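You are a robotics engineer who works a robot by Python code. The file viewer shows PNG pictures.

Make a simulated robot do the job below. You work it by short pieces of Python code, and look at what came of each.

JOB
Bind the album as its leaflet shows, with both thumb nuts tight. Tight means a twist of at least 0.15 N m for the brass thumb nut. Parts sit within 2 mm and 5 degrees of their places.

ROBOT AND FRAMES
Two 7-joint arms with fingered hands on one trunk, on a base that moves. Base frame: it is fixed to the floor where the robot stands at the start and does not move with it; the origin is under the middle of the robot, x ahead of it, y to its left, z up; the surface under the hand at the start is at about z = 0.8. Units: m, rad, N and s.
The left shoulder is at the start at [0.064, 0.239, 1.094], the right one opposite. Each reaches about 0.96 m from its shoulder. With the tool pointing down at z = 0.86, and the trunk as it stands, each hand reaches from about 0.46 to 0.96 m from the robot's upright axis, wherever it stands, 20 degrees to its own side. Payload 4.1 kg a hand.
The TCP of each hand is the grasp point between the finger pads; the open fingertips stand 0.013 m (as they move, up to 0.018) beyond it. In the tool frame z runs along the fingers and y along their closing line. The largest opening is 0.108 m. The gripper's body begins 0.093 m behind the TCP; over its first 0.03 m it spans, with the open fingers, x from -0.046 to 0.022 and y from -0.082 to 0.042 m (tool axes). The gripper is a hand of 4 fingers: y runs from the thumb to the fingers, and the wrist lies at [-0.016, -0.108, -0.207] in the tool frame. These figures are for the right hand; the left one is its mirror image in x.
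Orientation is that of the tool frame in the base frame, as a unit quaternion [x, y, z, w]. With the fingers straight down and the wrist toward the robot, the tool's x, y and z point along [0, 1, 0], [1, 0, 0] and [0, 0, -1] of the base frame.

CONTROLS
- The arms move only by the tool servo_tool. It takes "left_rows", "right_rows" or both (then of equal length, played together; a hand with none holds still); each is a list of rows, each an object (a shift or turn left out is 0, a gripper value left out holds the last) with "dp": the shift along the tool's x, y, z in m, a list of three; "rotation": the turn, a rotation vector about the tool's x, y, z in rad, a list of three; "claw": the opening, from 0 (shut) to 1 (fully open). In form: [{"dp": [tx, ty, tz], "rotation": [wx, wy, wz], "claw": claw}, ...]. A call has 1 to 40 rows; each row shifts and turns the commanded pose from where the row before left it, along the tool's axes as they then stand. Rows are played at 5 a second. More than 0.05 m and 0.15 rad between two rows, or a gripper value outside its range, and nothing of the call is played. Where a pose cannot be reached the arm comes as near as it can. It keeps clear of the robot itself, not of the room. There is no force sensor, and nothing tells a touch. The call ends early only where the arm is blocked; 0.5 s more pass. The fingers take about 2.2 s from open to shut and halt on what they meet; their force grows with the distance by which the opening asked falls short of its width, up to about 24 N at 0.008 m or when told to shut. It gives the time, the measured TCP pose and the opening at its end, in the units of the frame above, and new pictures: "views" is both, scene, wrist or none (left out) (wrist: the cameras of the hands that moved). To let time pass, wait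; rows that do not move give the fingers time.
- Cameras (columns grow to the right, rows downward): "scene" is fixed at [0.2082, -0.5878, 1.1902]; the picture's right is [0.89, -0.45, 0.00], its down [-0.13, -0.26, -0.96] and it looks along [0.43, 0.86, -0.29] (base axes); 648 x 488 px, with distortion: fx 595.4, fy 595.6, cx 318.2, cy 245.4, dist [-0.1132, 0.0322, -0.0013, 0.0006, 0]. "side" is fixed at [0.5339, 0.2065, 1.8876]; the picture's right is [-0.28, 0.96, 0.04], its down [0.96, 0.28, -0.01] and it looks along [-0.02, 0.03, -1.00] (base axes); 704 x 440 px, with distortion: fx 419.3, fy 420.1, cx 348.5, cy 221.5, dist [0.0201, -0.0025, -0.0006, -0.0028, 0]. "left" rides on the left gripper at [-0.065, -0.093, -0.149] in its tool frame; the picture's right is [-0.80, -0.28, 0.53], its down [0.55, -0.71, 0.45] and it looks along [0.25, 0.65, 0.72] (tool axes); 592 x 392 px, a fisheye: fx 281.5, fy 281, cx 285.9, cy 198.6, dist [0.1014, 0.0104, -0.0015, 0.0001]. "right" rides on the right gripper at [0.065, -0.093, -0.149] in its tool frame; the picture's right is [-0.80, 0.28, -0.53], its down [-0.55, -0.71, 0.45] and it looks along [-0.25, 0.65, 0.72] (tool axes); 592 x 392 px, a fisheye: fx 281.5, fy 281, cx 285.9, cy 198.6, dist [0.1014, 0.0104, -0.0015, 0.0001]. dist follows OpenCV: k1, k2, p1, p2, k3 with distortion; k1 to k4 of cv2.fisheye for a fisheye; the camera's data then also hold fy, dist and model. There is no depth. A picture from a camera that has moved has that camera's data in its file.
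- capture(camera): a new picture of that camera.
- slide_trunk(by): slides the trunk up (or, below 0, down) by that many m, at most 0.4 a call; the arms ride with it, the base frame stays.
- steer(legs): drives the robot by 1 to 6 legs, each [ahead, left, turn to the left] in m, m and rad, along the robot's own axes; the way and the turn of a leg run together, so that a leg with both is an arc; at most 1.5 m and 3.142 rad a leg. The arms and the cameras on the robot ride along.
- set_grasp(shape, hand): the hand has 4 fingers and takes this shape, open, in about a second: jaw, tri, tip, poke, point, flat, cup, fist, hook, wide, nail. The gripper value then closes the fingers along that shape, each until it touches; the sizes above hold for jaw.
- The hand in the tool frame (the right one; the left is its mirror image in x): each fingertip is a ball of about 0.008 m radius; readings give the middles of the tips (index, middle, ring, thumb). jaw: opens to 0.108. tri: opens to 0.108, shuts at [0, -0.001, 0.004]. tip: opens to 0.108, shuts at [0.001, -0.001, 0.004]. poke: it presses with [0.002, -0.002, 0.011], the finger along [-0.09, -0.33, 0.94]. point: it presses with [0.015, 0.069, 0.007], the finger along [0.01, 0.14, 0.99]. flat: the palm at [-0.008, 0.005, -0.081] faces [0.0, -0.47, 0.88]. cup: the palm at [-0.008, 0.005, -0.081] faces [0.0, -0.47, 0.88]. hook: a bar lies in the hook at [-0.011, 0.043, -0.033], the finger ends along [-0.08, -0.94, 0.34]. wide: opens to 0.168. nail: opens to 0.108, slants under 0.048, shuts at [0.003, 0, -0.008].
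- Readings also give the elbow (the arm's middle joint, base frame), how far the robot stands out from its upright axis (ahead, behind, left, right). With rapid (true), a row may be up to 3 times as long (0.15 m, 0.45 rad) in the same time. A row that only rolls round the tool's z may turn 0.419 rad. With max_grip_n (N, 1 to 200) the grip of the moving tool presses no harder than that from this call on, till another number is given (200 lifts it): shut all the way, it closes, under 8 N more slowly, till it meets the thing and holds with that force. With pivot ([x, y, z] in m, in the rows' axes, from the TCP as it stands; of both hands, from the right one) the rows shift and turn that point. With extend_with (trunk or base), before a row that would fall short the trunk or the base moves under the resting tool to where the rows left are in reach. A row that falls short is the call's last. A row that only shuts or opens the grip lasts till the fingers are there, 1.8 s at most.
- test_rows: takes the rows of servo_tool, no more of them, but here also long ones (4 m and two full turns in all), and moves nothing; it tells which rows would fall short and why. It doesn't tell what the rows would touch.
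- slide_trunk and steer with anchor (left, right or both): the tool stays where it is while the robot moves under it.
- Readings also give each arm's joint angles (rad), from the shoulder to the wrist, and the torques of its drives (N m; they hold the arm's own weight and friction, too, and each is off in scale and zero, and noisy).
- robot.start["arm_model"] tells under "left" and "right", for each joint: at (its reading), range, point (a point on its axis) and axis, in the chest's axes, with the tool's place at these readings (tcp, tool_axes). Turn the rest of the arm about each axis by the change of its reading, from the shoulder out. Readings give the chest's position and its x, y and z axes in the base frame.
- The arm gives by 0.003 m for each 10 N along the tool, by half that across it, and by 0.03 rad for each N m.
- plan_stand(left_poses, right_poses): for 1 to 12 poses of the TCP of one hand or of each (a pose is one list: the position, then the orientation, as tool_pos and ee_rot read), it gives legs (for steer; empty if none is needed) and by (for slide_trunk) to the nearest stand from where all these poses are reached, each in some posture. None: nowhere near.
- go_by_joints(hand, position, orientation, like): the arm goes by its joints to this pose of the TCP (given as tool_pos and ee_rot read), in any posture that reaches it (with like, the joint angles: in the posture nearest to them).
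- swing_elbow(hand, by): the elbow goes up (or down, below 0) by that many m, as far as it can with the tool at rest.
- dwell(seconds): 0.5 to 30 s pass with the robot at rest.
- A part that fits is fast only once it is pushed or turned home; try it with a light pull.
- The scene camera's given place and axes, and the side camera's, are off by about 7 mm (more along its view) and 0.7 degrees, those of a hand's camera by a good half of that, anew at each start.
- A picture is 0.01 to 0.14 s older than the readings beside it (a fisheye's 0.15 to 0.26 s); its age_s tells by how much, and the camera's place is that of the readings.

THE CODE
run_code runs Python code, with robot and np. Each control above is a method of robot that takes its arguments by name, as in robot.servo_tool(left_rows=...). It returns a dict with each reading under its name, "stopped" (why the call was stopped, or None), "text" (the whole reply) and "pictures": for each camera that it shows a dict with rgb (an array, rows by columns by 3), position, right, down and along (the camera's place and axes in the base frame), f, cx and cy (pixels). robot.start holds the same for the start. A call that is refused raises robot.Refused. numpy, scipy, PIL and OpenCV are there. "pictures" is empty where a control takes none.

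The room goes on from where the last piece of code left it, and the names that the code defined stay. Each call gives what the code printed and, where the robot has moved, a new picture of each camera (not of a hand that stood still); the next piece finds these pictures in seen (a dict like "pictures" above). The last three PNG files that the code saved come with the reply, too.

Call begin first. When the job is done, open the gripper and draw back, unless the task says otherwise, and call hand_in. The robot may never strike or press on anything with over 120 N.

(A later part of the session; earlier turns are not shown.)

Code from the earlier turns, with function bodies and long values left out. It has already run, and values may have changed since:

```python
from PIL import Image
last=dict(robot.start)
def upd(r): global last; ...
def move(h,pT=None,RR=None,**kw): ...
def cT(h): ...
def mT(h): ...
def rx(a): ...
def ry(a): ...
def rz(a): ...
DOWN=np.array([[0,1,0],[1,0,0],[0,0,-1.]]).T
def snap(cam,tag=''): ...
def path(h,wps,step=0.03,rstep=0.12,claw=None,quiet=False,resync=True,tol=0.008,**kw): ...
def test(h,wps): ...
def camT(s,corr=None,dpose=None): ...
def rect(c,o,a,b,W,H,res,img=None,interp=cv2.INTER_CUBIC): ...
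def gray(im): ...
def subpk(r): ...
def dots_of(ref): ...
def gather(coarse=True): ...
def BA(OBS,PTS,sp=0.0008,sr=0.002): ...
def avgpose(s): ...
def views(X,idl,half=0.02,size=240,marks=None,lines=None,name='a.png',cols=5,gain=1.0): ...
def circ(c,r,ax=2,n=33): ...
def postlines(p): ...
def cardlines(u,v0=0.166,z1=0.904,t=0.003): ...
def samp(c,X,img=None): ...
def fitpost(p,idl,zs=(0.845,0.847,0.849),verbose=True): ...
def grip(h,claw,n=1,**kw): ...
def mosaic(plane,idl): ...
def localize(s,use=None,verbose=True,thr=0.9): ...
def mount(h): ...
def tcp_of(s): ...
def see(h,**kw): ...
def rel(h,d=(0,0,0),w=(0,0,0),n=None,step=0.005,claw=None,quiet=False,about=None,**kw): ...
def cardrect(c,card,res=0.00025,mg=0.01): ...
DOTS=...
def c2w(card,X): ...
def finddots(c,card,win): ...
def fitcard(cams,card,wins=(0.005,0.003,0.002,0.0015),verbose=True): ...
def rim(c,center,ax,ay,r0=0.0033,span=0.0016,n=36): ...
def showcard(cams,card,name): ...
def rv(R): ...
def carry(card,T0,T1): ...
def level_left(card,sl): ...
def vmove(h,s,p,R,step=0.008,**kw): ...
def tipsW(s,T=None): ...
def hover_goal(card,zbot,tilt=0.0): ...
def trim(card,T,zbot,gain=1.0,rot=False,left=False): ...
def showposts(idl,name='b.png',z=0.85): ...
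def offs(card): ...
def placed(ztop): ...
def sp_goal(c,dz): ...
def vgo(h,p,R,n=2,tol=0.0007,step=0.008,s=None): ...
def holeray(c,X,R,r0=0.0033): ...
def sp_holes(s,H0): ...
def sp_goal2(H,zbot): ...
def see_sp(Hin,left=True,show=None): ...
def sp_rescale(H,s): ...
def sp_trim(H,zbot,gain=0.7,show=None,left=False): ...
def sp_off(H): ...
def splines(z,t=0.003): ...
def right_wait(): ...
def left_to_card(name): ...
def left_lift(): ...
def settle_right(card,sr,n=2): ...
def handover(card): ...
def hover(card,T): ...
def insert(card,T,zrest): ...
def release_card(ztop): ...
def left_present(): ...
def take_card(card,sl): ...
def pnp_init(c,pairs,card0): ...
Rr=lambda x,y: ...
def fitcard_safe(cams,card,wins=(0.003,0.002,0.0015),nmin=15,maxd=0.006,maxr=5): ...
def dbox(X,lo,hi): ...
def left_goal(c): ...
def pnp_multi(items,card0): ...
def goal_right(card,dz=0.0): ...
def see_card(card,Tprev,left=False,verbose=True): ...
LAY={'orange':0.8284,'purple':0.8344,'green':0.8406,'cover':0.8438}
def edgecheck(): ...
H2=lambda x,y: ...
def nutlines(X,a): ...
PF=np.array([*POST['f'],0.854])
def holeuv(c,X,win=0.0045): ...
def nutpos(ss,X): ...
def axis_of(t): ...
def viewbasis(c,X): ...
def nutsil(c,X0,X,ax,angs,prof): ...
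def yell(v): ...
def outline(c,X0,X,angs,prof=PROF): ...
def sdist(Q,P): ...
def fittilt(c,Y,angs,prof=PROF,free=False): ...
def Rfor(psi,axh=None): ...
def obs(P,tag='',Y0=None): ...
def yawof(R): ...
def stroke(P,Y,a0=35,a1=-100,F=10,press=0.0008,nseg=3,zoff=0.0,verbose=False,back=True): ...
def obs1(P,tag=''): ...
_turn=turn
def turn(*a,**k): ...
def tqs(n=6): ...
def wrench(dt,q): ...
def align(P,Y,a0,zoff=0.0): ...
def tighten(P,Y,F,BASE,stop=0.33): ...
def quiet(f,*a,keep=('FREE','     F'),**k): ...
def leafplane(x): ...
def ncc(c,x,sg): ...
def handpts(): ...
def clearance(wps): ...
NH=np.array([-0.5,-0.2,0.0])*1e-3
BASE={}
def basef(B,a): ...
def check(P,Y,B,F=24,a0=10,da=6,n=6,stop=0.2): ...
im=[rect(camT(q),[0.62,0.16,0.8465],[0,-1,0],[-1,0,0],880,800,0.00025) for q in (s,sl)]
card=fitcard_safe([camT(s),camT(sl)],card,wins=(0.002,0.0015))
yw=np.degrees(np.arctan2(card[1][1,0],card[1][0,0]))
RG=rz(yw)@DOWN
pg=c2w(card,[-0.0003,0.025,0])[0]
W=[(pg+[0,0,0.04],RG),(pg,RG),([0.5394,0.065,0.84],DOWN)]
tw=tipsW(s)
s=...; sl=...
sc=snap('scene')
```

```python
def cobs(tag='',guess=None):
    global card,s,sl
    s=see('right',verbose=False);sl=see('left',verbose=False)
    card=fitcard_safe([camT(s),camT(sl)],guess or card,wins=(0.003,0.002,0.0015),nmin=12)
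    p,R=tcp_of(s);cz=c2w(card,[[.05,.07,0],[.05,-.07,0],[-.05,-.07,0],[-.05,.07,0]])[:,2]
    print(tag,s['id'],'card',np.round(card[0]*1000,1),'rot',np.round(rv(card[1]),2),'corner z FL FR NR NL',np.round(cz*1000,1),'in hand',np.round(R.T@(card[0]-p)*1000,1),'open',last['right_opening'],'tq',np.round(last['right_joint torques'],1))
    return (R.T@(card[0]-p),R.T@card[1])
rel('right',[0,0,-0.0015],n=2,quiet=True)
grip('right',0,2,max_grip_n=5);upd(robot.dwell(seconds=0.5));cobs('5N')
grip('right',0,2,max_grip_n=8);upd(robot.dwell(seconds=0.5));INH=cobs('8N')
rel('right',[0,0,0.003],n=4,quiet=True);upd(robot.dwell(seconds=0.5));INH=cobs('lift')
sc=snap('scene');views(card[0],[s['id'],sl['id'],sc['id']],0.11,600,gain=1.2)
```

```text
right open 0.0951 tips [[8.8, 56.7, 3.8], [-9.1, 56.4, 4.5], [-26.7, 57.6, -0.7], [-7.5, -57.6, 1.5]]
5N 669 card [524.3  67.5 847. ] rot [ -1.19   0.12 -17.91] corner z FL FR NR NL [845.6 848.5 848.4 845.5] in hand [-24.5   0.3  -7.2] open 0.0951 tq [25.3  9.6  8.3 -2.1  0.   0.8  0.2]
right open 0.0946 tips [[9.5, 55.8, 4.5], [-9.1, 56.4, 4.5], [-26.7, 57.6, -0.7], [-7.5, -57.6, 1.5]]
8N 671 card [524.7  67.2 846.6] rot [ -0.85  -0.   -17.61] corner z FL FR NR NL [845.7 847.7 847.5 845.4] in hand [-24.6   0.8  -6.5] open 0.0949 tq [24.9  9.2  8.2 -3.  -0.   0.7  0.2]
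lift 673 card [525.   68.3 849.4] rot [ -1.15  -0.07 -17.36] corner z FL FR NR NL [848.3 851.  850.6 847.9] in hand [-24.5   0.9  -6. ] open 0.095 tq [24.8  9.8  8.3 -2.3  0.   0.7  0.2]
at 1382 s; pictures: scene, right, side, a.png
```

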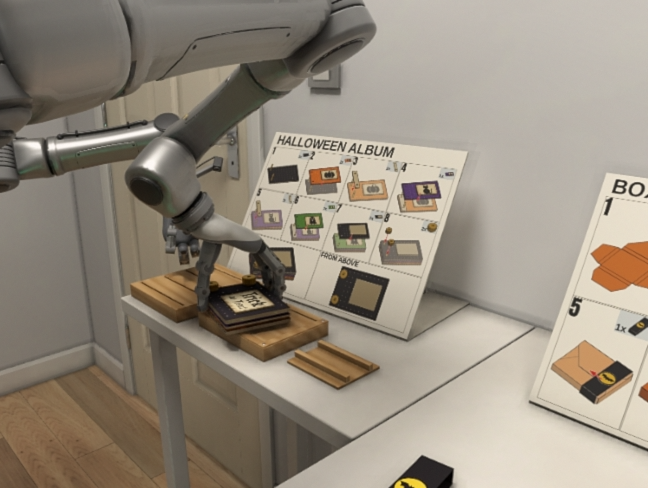

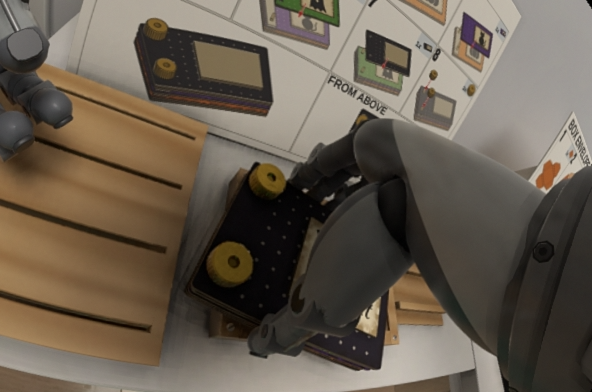

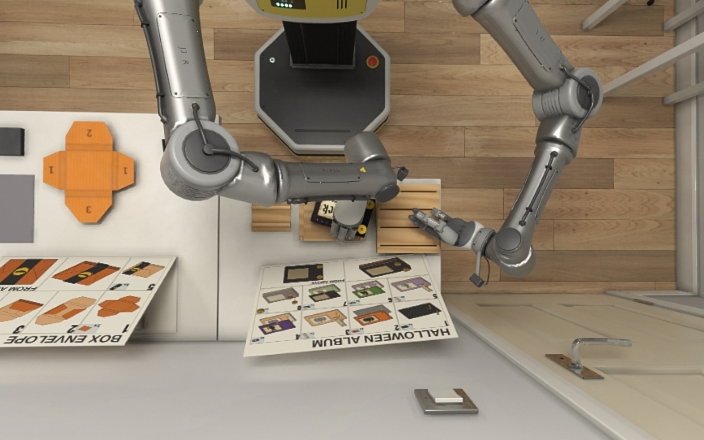

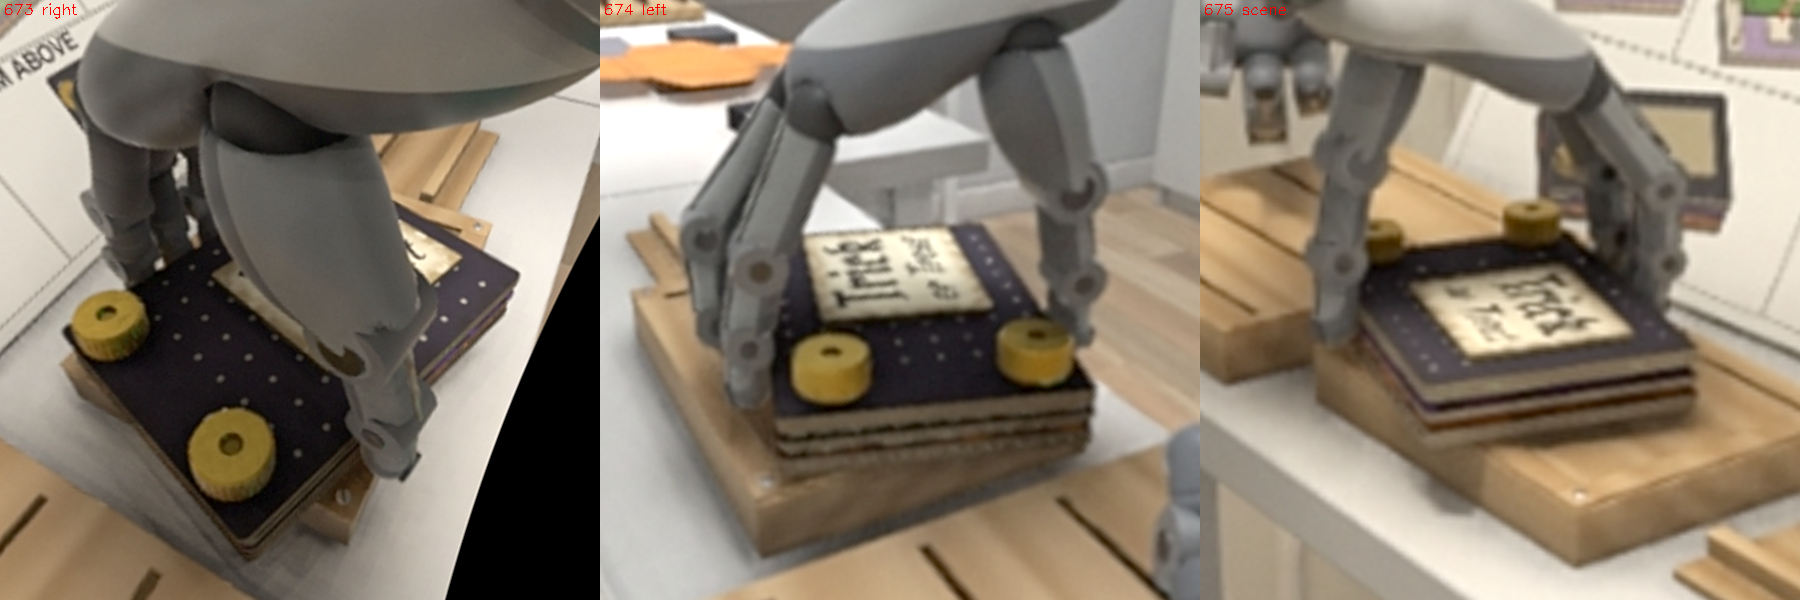

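```python
def cmove(c1,R1,step=0.003,gain=1.0):
    """move the held album from `card` to c1,R1"""
    global card
    p,R=tcp_of(s);D=R1@card[1].T;p1=np.array(c1)+D@(p-card[0])
    assert np.linalg.norm(p1-p)<0.05
    n=max(2,int(np.ceil(np.linalg.norm(p1-p)/step)),int(np.ceil(np.linalg.norm(rv(D))/1.5)))
    rel('right',(p1-p)*gain,rv(D)*gain,n=n,quiet=True);upd(robot.dwell(seconds=0.5));card=(np.array(c1),R1)
def nuts2():
    out=[]
    for sg in (1,-1):
        X=c2w(card,[0.032*sg,0.058,0.014])[0];Y,e=nutpos([s,sl],X);out.append(Y)
    d=out[0]-out[1];print('   nuts',np.round(np.array(out)*1000,1).tolist(),'mid',np.round((out[0]+out[1])[:2]*500,2),'yaw %.2f'%np.degrees(np.arctan2(d[1],d[0])),'in card',np.round((np.array(out)-card[0])@card[1]*1000,1).tolist());return out
nuts2()
CT=np.array([0.5394,0.0399,0.8495]);RC=rx(-0.6)
cmove(CT,RC);cobs('over');nuts2()
sc=snap('scene');views(card[0],[s['id'],sl['id'],sc['id']],0.11,640,gain=1.2)
```

```text
nuts [[572.4, 113.7, 862.6], [510.9, 133.0, 862.2]] mid [541.68 123.34] yaw -17.35 in card [[31.8, 57.3, 14.2], [-32.6, 57.3, 14.0]]
over 676 card [540.1  38.1 848.8] rot [-1.39 -1.17  0.43] corner z FL FR NR NL [848.1 851.5 849.5 846.1] in hand [-24.8   0.9  -5.3] open 0.0939 tq [25.1  9.5  8.5 -2.5 -0.1  0.6  0.3]
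   nuts [[571.0, 96.0, 862.2], [507.0, 95.3, 860.6]] mid [539.    95.68] yaw 0.66 in card [[31.6, 57.4, 14.2], [-32.5, 57.1, 13.9]]
at 1386 s; pictures: scene, right, side, a.png
```

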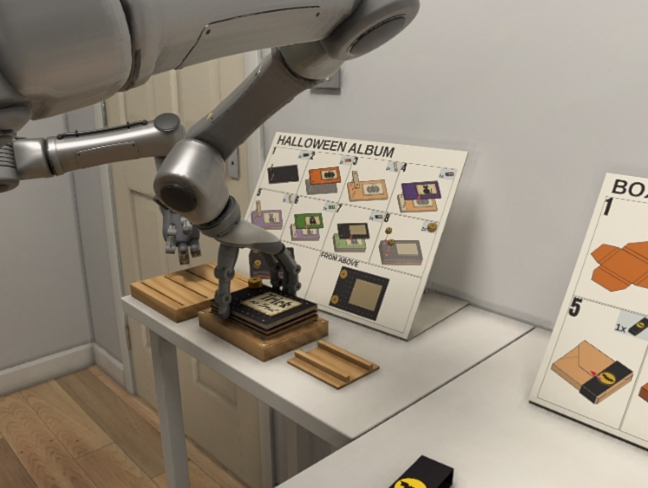

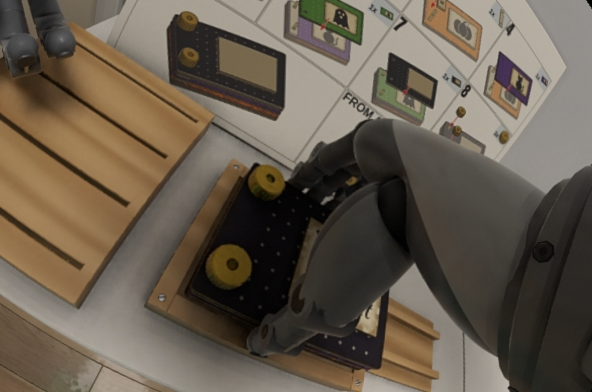

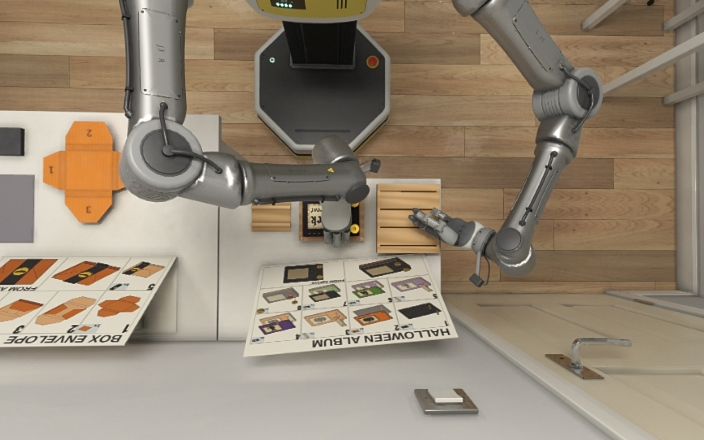

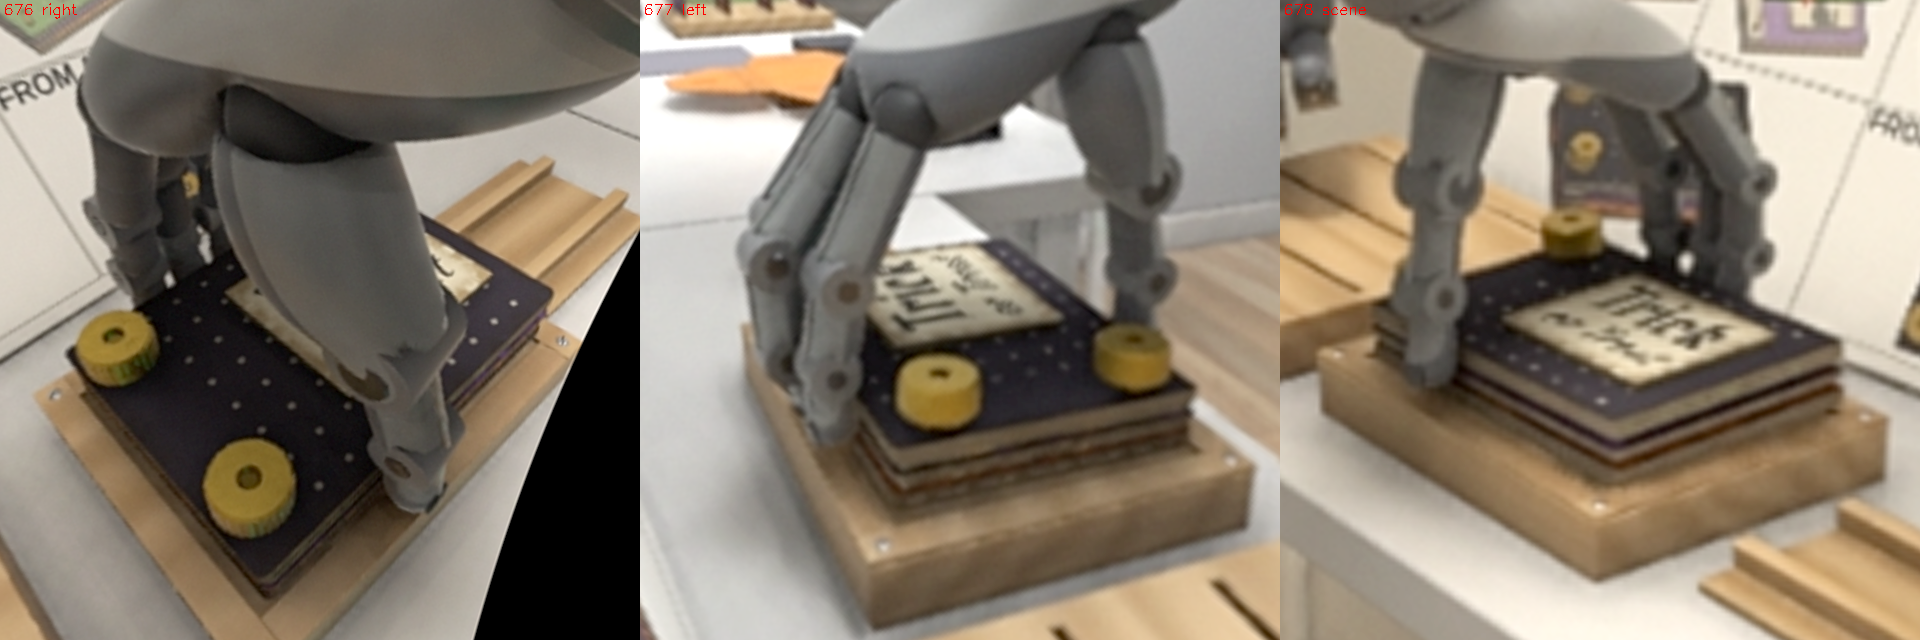

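```python
RC=rz(-0.15)@rx(-0.4)
cmove([0.5398,0.0406,0.8482],RC,step=0.002);cobs('corr');nuts2()
cmove([0.5398,0.0406,0.8465],RC,step=0.002,gain=0.9);cobs('low1');nuts2()
sc=snap('scene');views(card[0],[s['id'],sl['id'],sc['id']],0.11,640,gain=1.2)
```

```text
corr 679 card [540.1  40.6 848.1] rot [-1.06 -0.38  0.09] corner z FL FR NR NL [847.2 849.8 849.1 846.5] in hand [-24.7   0.6  -5.5] open 0.094 tq [25.8  8.8  8.8 -2.2 -0.1  0.5  0.2]
   nuts [[571.7, 98.1, 861.2], [507.5, 97.9, 860.5]] mid [539.61  97.99] yaw 0.18 in card [[31.8, 57.2, 13.9], [-32.3, 57.1, 13.6]]
low1 681 card [539.3  41.1 846.3] rot [-0.76  0.19  0.27] corner z FL FR NR NL [845.2 847.1 847.4 845.5] in hand [-24.9   0.7  -5.4] open 0.0939 tq [24.9  9.   8.4 -1.5 -0.1  0.4  0.3]
   nuts [[570.7, 98.7, 859.6], [506.5, 98.3, 859.7]] mid [538.62  98.51] yaw 0.35 in card [[31.7, 57.3, 14.1], [-32.6, 57.2, 14.0]]
at 1389 s; pictures: scene, side, a.png
```

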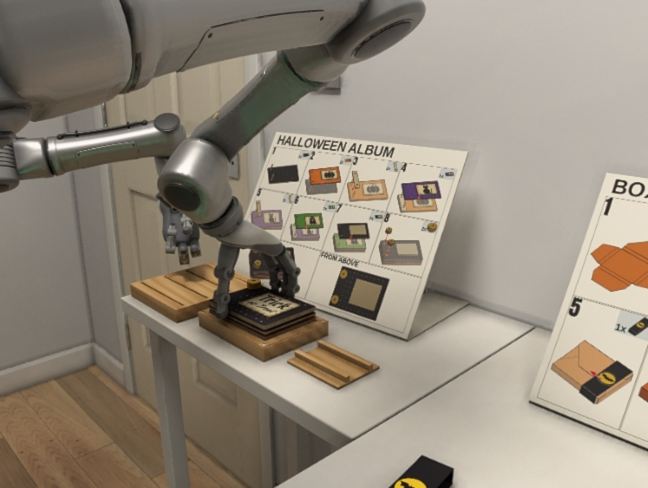

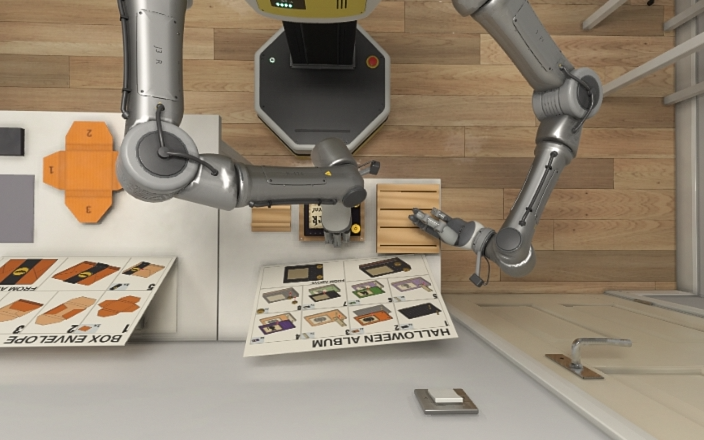

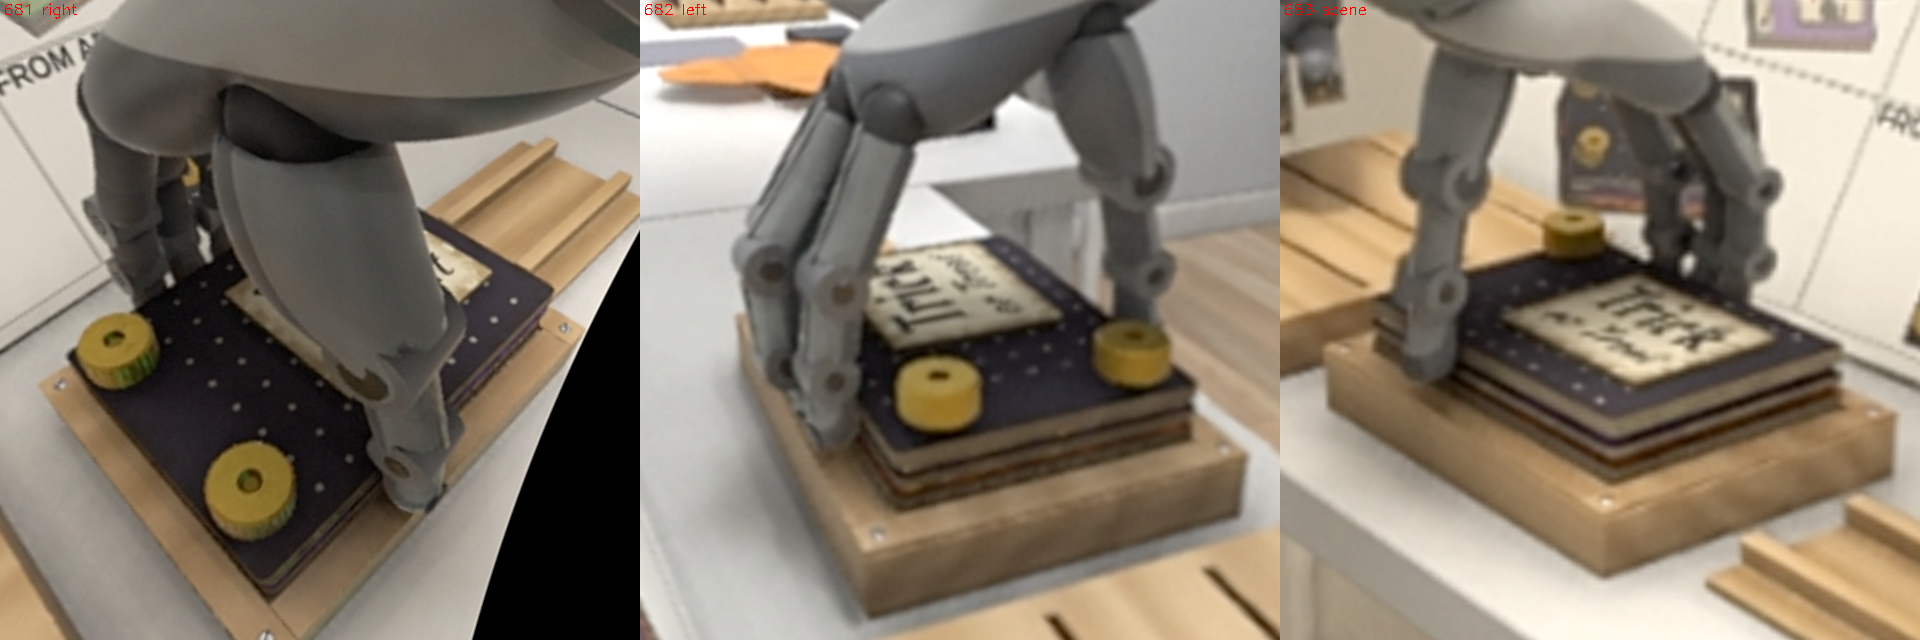

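```python
for k in range(3):
    N=nuts2();mid=(N[0]+N[1])/2;dy=np.degrees(np.arctan2(*(N[0]-N[1])[1::-1]))
    if mid[2]<0.8572: break
    D=rz(-dy*0.8);c1=np.array([0.5394,0.0979,0])+D@(card[0]-mid)*[1,1,0];c1[2]=card[0][2]-0.0013
    cmove(c1,D@card[1],step=0.001,gain=0.9);cobs('low')
N=nuts2()
sc=snap('scene');views(card[0],[s['id'],sl['id'],sc['id']],0.11,640,gain=1.2)
```

```text
nuts [[570.7, 98.7, 859.6], [506.5, 98.3, 859.7]] mid [538.62  98.51] yaw 0.35 in card [[31.7, 57.3, 14.1], [-32.6, 57.2, 14.0]]
low 684 card [539.6  40.7 844.8] rot [-1.43 -0.06 -0.15] corner z FL FR NR NL [843.1 846.6 846.5 843. ] in hand [-24.9   0.8  -5.5] open 0.0937 tq [25.3  9.3  9.  -1.9 -0.   0.5  0.2]
   nuts [[571.5, 98.3, 857.6], [507.2, 98.4, 857.6]] mid [539.32  98.32] yaw -0.11 in card [[31.7, 57.3, 14.2], [-32.6, 57.2, 14.3]]
low 686 card [539.5  40.3 844.2] rot [-1.01 -0.37 -0.03] corner z FL FR NR NL [843.2 845.7 845.1 842.6] in hand [-24.9   0.8  -5. ] open 0.0941 tq [24.7  8.9  8.3 -2.3  0.1  0.3  0.2]
   nuts [[571.1, 97.8, 857.5], [506.8, 97.9, 857.2]] mid [538.94  97.83] yaw -0.05 in card [[31.7, 57.2, 14.2], [-32.6, 57.3, 14.2]]
low 688 card [539.7  40.6 843.9] rot [-1.    0.09  0.05] corner z FL FR NR NL [842.6 845.1 845.2 842.8] in hand [-24.9   0.6  -5.2] open 0.0943 tq [23.2  8.9  7.4 -2.1  0.1  0.2  0.2]
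   nuts [[571.4, 98.1, 857.0], [507.3, 97.9, 856.8]] mid [539.31  97.96] yaw 0.17 in card [[31.7, 57.2, 14.1], [-32.4, 57.1, 13.8]]
at 1393 s; pictures: scene, left, side, a.png
```

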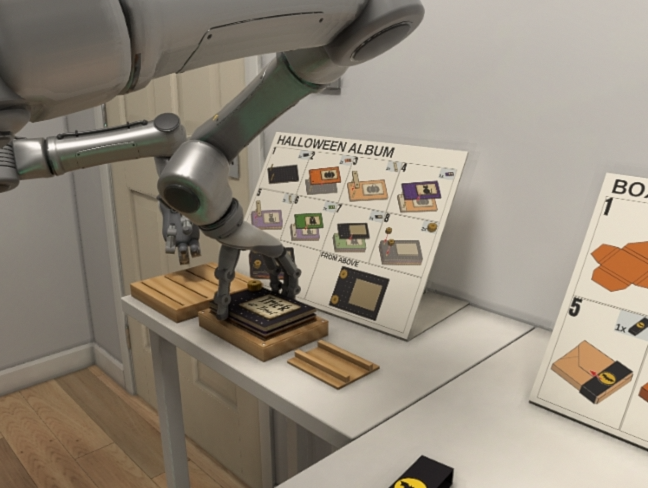

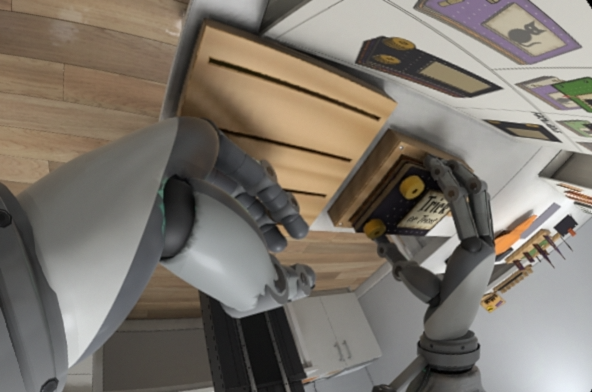

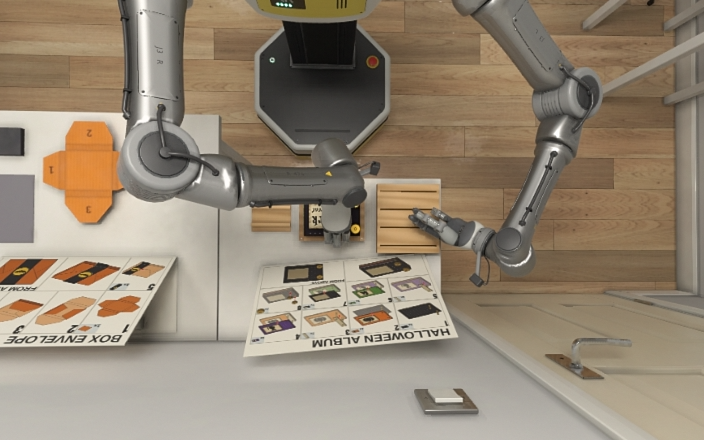

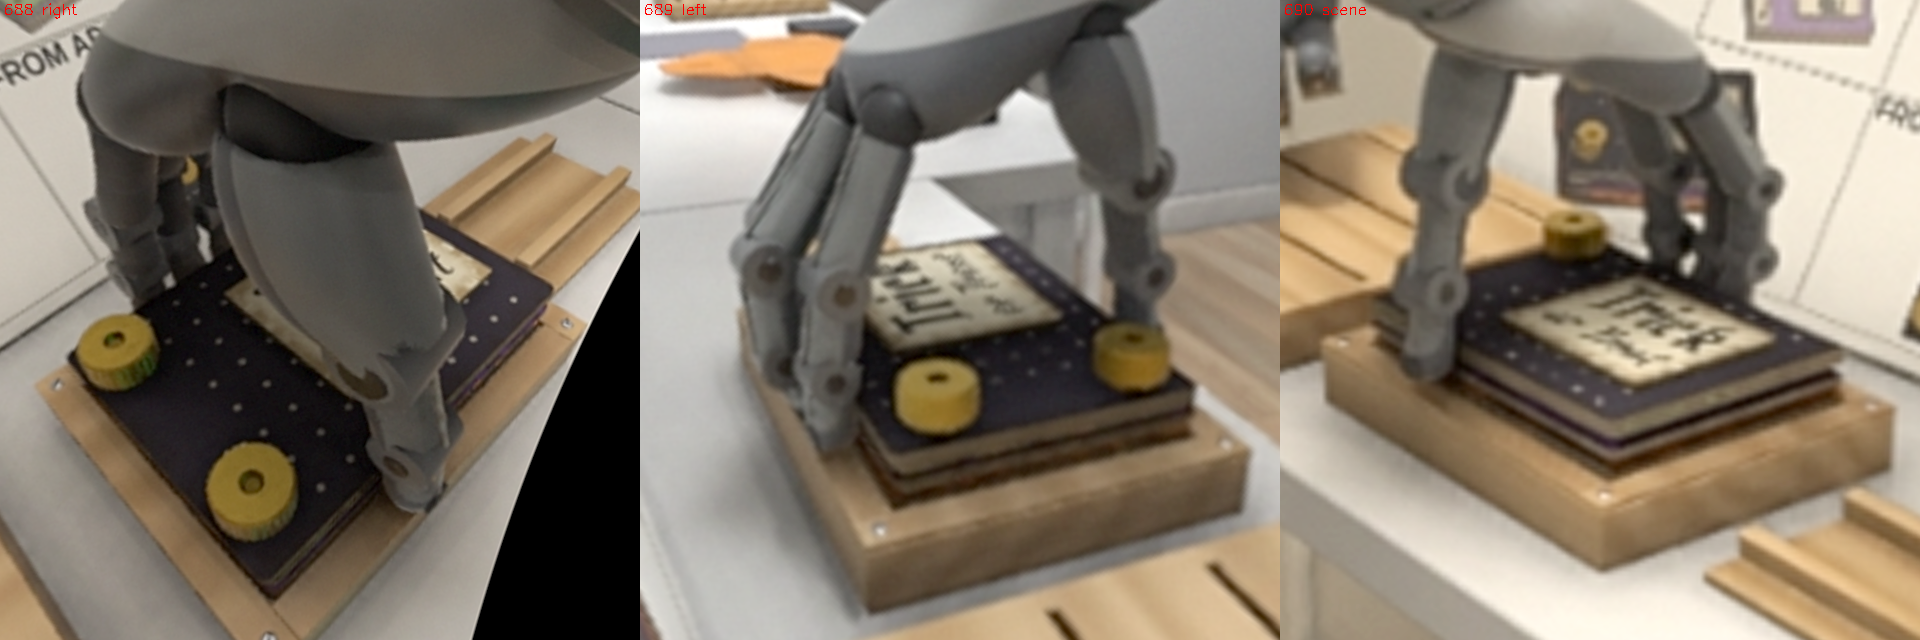

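```python
grip('right',1.0,2);upd(robot.dwell(seconds=0.5));cobs('open');nuts2()
print(np.round((tipsW(s)-card[0])@card[1]*1000,1).tolist())
rel('right',[0,0,0.03],step=0.003,quiet=True);rel('right',[0,0,0.03],step=0.01,quiet=True);upd(robot.dwell(seconds=0.5));cobs('up');nuts2()
upd(robot.set_grasp(shape='tri',hand='right'));grip('right',0.33,2)
assert clearance([([0.54,-0.12,0.90],rz(25)@ry(-10)@DOWN)])>0.015
card=edgecheck()
```

```text
right open 0.1053 tips [[8.8, 61.5, 2.7], [-9.7, 61.4, 4.1], [-27.0, 62.3, 0.1], [-8.4, -61.6, 2.3]]
open 691 card [539.5  40.6 843.4] rot [-0.61  0.09  0.09] corner z FL FR NR NL [842.6 844.1 844.3 842.8] in hand [-25.   -0.1  -6.2] open 0.1054 tq [23.3  7.2  7.4 -1.4  0.3  0.3  0.2]
   nuts [[571.2, 98.1, 856.9], [507.1, 97.8, 856.6]] mid [539.15  97.92] yaw 0.31 in card [[31.7, 57.3, 14.1], [-32.4, 57.1, 13.7]]
[[62.4, 32.3, -9.2], [61.6, 13.9, -11.4], [62.1, -3.6, -8.3], [-61.1, 19.0, -5.7]]
up 693 card [539.6  40.6 843.4] rot [-0.54  0.04  0.1 ] corner z FL FR NR NL [842.7 844.1 844.1 842.8] in hand [-26.4   3.5  53.9] open 0.105 tq [24.   8.7  7.8 -2.6  0.   0.4  0.2]
   nuts [[571.4, 98.1, 856.9], [507.2, 97.9, 856.7]] mid [539.27  98.03] yaw 0.15 in card [[31.8, 57.3, 14.0], [-32.4, 57.2, 13.8]]
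right open 0.0344 tips [[8.3, 26.6, 5.0], [-9.0, 26.1, 4.0], [-27.5, -8.2, -60.2], [-2.1, -26.9, 2.3]]
clearance leaflet 0.086 wall 0.243
loc right 695 {'leaf': 92} d mm [ 0.91 -0.17 -0.54] mrad [ 0.3 -0.1 -1.4] med px 0.05 sd [0.15 0.11 0.17]
card [0.5399 0.0407 0.8433] rot deg [-0.52 -0.06  0.11] n [30] med px 0.11 sd [0.11 0.15 0.18]
at 1405 s; pictures: scene, right, left, side, a.png, b.png
```

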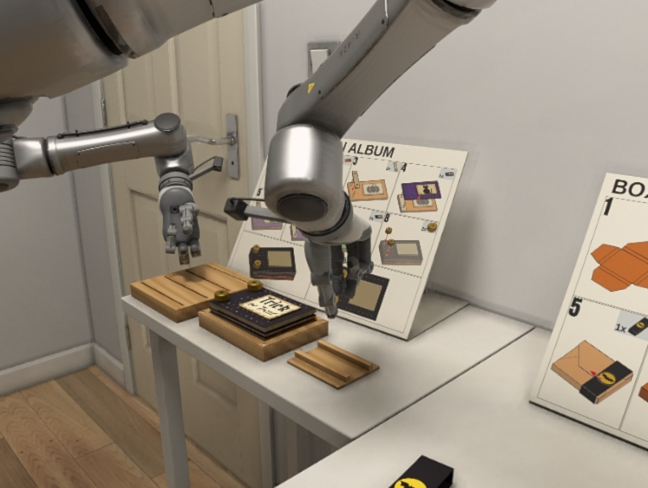

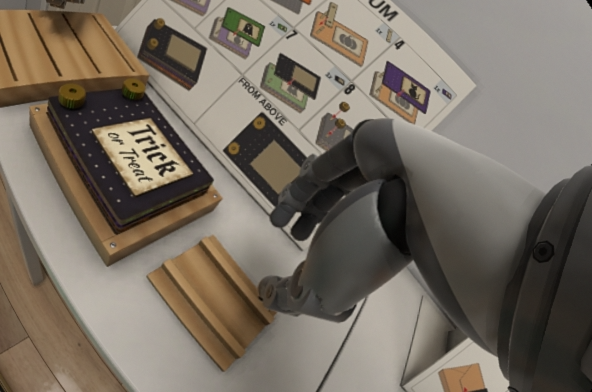

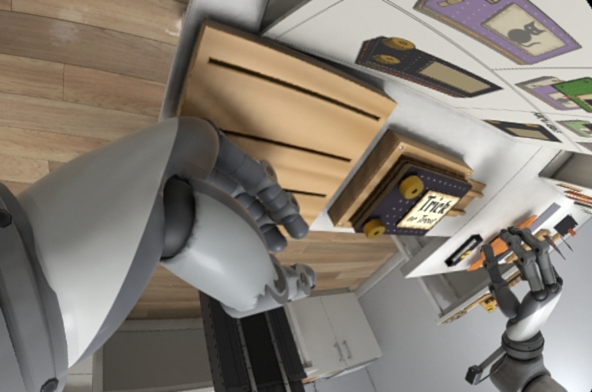

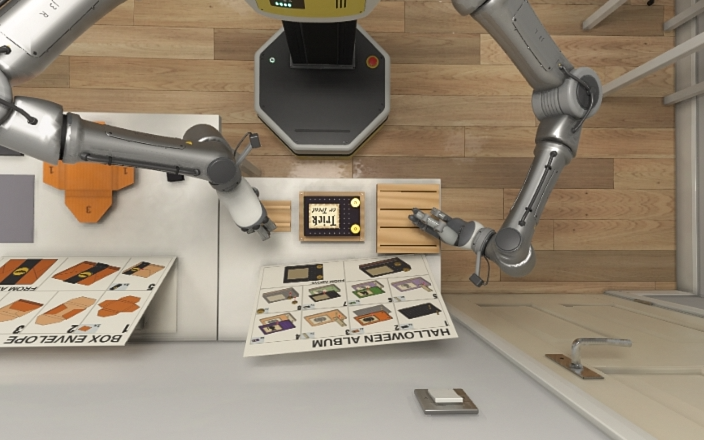

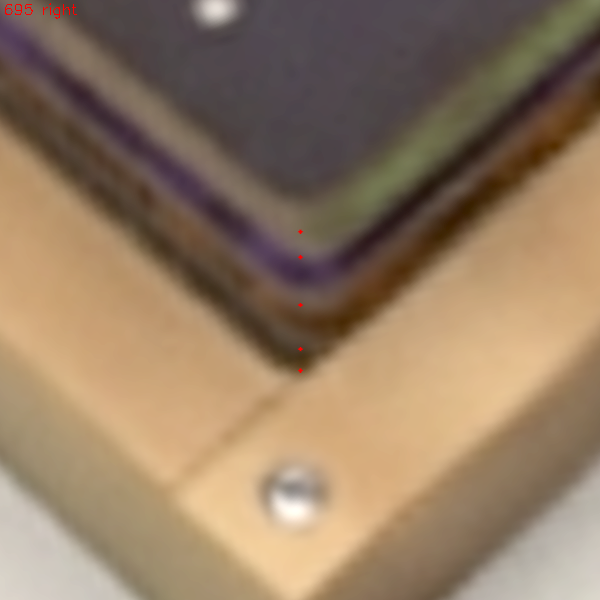

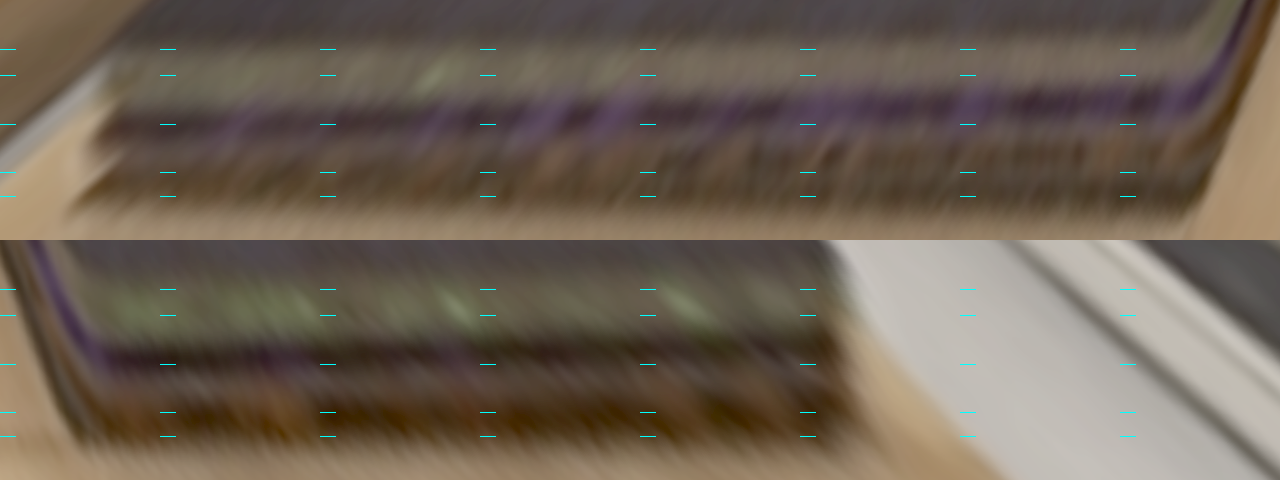

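```python
def goround(Y0):
    R=rz(-30)@DOWN;tg=Y0-R@NH;p=mT('right')[0]
    W=[([p[0],p[1],max(p[2],0.89)],mT('right')[1]),([tg[0],tg[1],0.89],R)];assert clearance(W)>0.015
    path('right',W,step=0.012,quiet=True);upd(robot.dwell(seconds=0.5))
    s,sl,Y=obs(PF,'above',Y0=Y0);assert np.linalg.norm(Y-Y0)<0.002
    vmove('right',s,Y-R@NH+[0,0,0.001],R,step=0.005,quiet=True);upd(robot.dwell(seconds=0.5))
    s,sl,Y=obs(PF,'round',Y0=Y);return Y
def check(P,Y,B,F=16,a0=10,da=5,n=6,stop=0.18):
    ids=[align(P,Y,a0,zoff=-0.0002)['id']];Ms=[]
    for f in (8,F):
        upd(robot.servo_tool(right_rows=[{'claw':0.0}]*2,max_grip_n=f));print('  grip',f,last['right_opening'])
        if last['right_opening']<0.008: n=0;break
    for k in range(n):
        _turn(-da,rs=2.5);T=tqs(5);a=yawof(cT('right')[1]);w,sd,J=wrench(T.mean(0)-basef(B,a),np.array(last['right_joint angles']))
        s=see('right',verbose=False);ids.append(s['id']);Ms.append(-w[5])
        print('     F',np.round(w[:3],1),'M',np.round(w[3:],3),'yaw %.1f'%a,'open',last['right_opening'],'tau7',T[:,6])
        if -w[5]>stop or last['right_opening']<0.008 or np.linalg.norm(w[:3])>7: break
    upd(robot.servo_tool(right_rows=[{'claw':0.33}]*2));upd(robot.dwell(seconds=0.5))
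    s=see('right',verbose=False);ids.append(s['id']);assert np.linalg.norm(holeuv(camT(s),Y)[1]-Y)<0.0025 and holeuv(camT(s),Y)[2]>0.15
    turn(-30-yawof(cT('right')[1]),rs=7)
    s,sl,Y=obs(P,'FREE',Y0=Y);ids+=[s['id'],sl['id']]
    return Y,ids,Ms
Y=goround(np.array([0.5714,0.0981,0.8569]))
Y,ids,Ms=check(np.r_[Y[:2],0.854],Y,BASE)
views(PF+[0,0,0.002],ids,0.022,380,gain=1.6,cols=5)
```

```text
clearance leaflet 0.049 wall 0.223
above ids 696 697 nut dxy [-0.21  0.04] top z 0.8567 [0.1, 0.1] in hand [-2.54 -0.54 32.07] tcp-cmd [ 1.   1.4 -1.2] [ 0.1 -0.4  0.2] open 0.0356 tq [24.9 10.1  8.5 -2.7  0.1  0.5  0.3]
round ids 698 699 nut dxy [-0.25 -0.05] top z 0.8567 [0.2, 0.2] in hand [-0.06  1.59  1.32] tcp-cmd [-0.8  1.8 -0.9] [ 0.1 -0.5 -0.1] open 0.0356 tq [25.3  9.8  8.1 -2.   0.1  0.6  0.2]
 start off [-0.2  0.6 -0.5] hole [0.2 0.2 0. ]
  grip 8 0.0097
  grip 16 0.0065
FREE ids 705 706 nut dxy [-0.11  0.32] top z 0.8567 [0.2, 0.1] in hand [-0.2   0.04 -0.97] tcp-cmd [-0.3  1.2 -0.6] [-0.1 -0.2  0. ] open 0.0342 tq [24.2  9.3  7.9 -2.   0.2  0.3  0.2]
at 1427 s; pictures: scene, right, side, a.png
```

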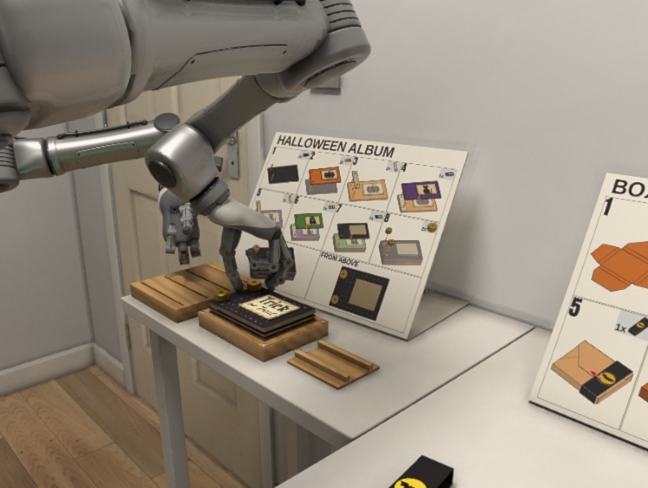

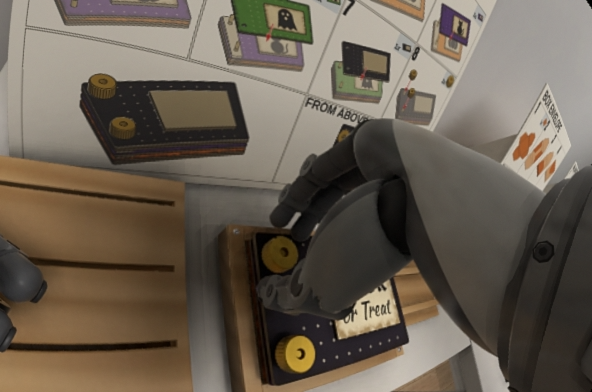

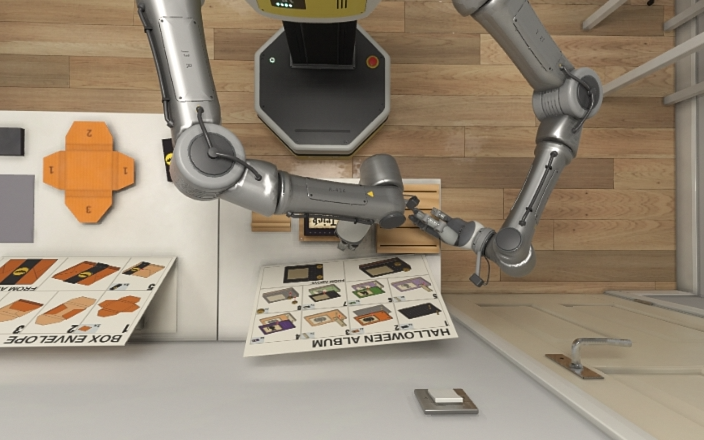

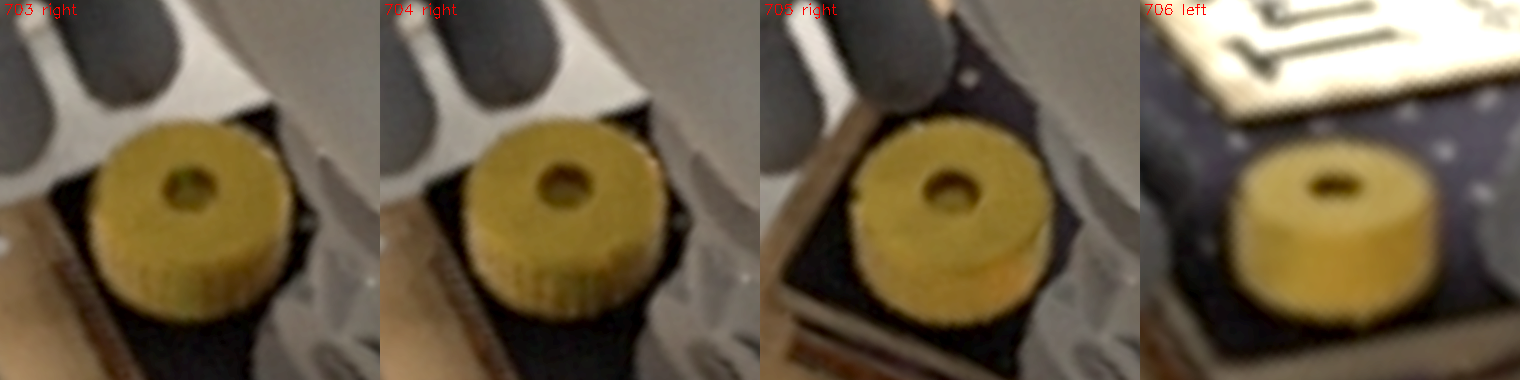

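```python
def check(P,Y,B,F=16,a0=20,da=6,n=5,stop=0.18,zoff=0.0005):
    ids=[align(P,Y,a0,zoff=zoff)['id']];Ms=[]
    for f,lim in ((8,0.012),(F,0.0095)):
        upd(robot.servo_tool(right_rows=[{'claw':0.0}]*2,max_grip_n=f));print('  grip',f,last['right_opening'],np.round(np.array(last['right_fingertips'])[[0,1,3]]*1000,1).tolist())
        ids.append(see('right',verbose=False)['id'])
        if last['right_opening']<lim: n=0;break
    for k in range(n):
        _turn(-da,rs=3);T=tqs(4);a=yawof(cT('right')[1]);w,sd,J=wrench(T.mean(0)-basef(B,a),np.array(last['right_joint angles']))
        s=see('right',verbose=False);ids.append(s['id']);Ms.append(-w[5])
        print('     F',np.round(w[:3],1),'M',np.round(w[3:],3),'yaw %.1f'%a,'open',last['right_opening'],'tau7',T[:,6])
        if -w[5]>stop or last['right_opening']<0.008 or np.linalg.norm(w[:3])>7: break
    upd(robot.servo_tool(right_rows=[{'claw':0.33}]*2));upd(robot.dwell(seconds=0.5))
    s=see('right',verbose=False);ids.append(s['id']);assert np.linalg.norm(holeuv(camT(s),Y)[1]-Y)<0.0025 and holeuv(camT(s),Y)[2]>0.15
    turn(-30-yawof(cT('right')[1]),rs=7)
    s,sl,Y=obs(P,'FREE',Y0=Y);ids+=[s['id'],sl['id']]
    return Y,ids,Ms
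Y,ids,Ms=check(np.r_[Y[:2],0.854],Y,BASE,a0=24)
views(PF+[0,0,0.002],ids,0.022,380,gain=1.6,cols=5)
```

```text
start off [0.1 1.2 0.2] hole [ 0.5  0.  -0. ]
  grip 8 0.0159 [[9.0, 11.8, 3.9], [-9.2, 14.3, 3.7], [-1.6, -18.7, 2.0]]
  grip 16 0.014 [[8.6, 11.6, 3.9], [-8.8, 14.2, 4.8], [-0.6, -18.6, 2.6]]
     F [-0.6  0.7  0.9] M [-0.005 -0.032 -0.041] yaw 18.0 open 0.0129 tau7 [0.4  0.3  0.26 0.2 ]
     F [-1.   1.8  0.8] M [-0.019 -0.067 -0.165] yaw 12.0 open 0.0129 tau7 [0.42 0.42 0.43 0.4 ]
     F [-0.5  0.4  0.6] M [-0.012 -0.101 -0.234] yaw 6.0 open 0.0128 tau7 [0.42 0.5  0.39 0.37]
FREE ids 717 718 nut dxy [ 0.88 -0.44] top z 0.8567 [0.1, 0.0] in hand [-1.87  1.72  0.54] tcp-cmd [-1.3  2.2  0.1] [-0.  -0.5 -0.1] open 0.0357 tq [25.3  9.5  8.3 -2.6  0.1  0.5  0.2]
at 1452 s; pictures: scene, side, a.png
```

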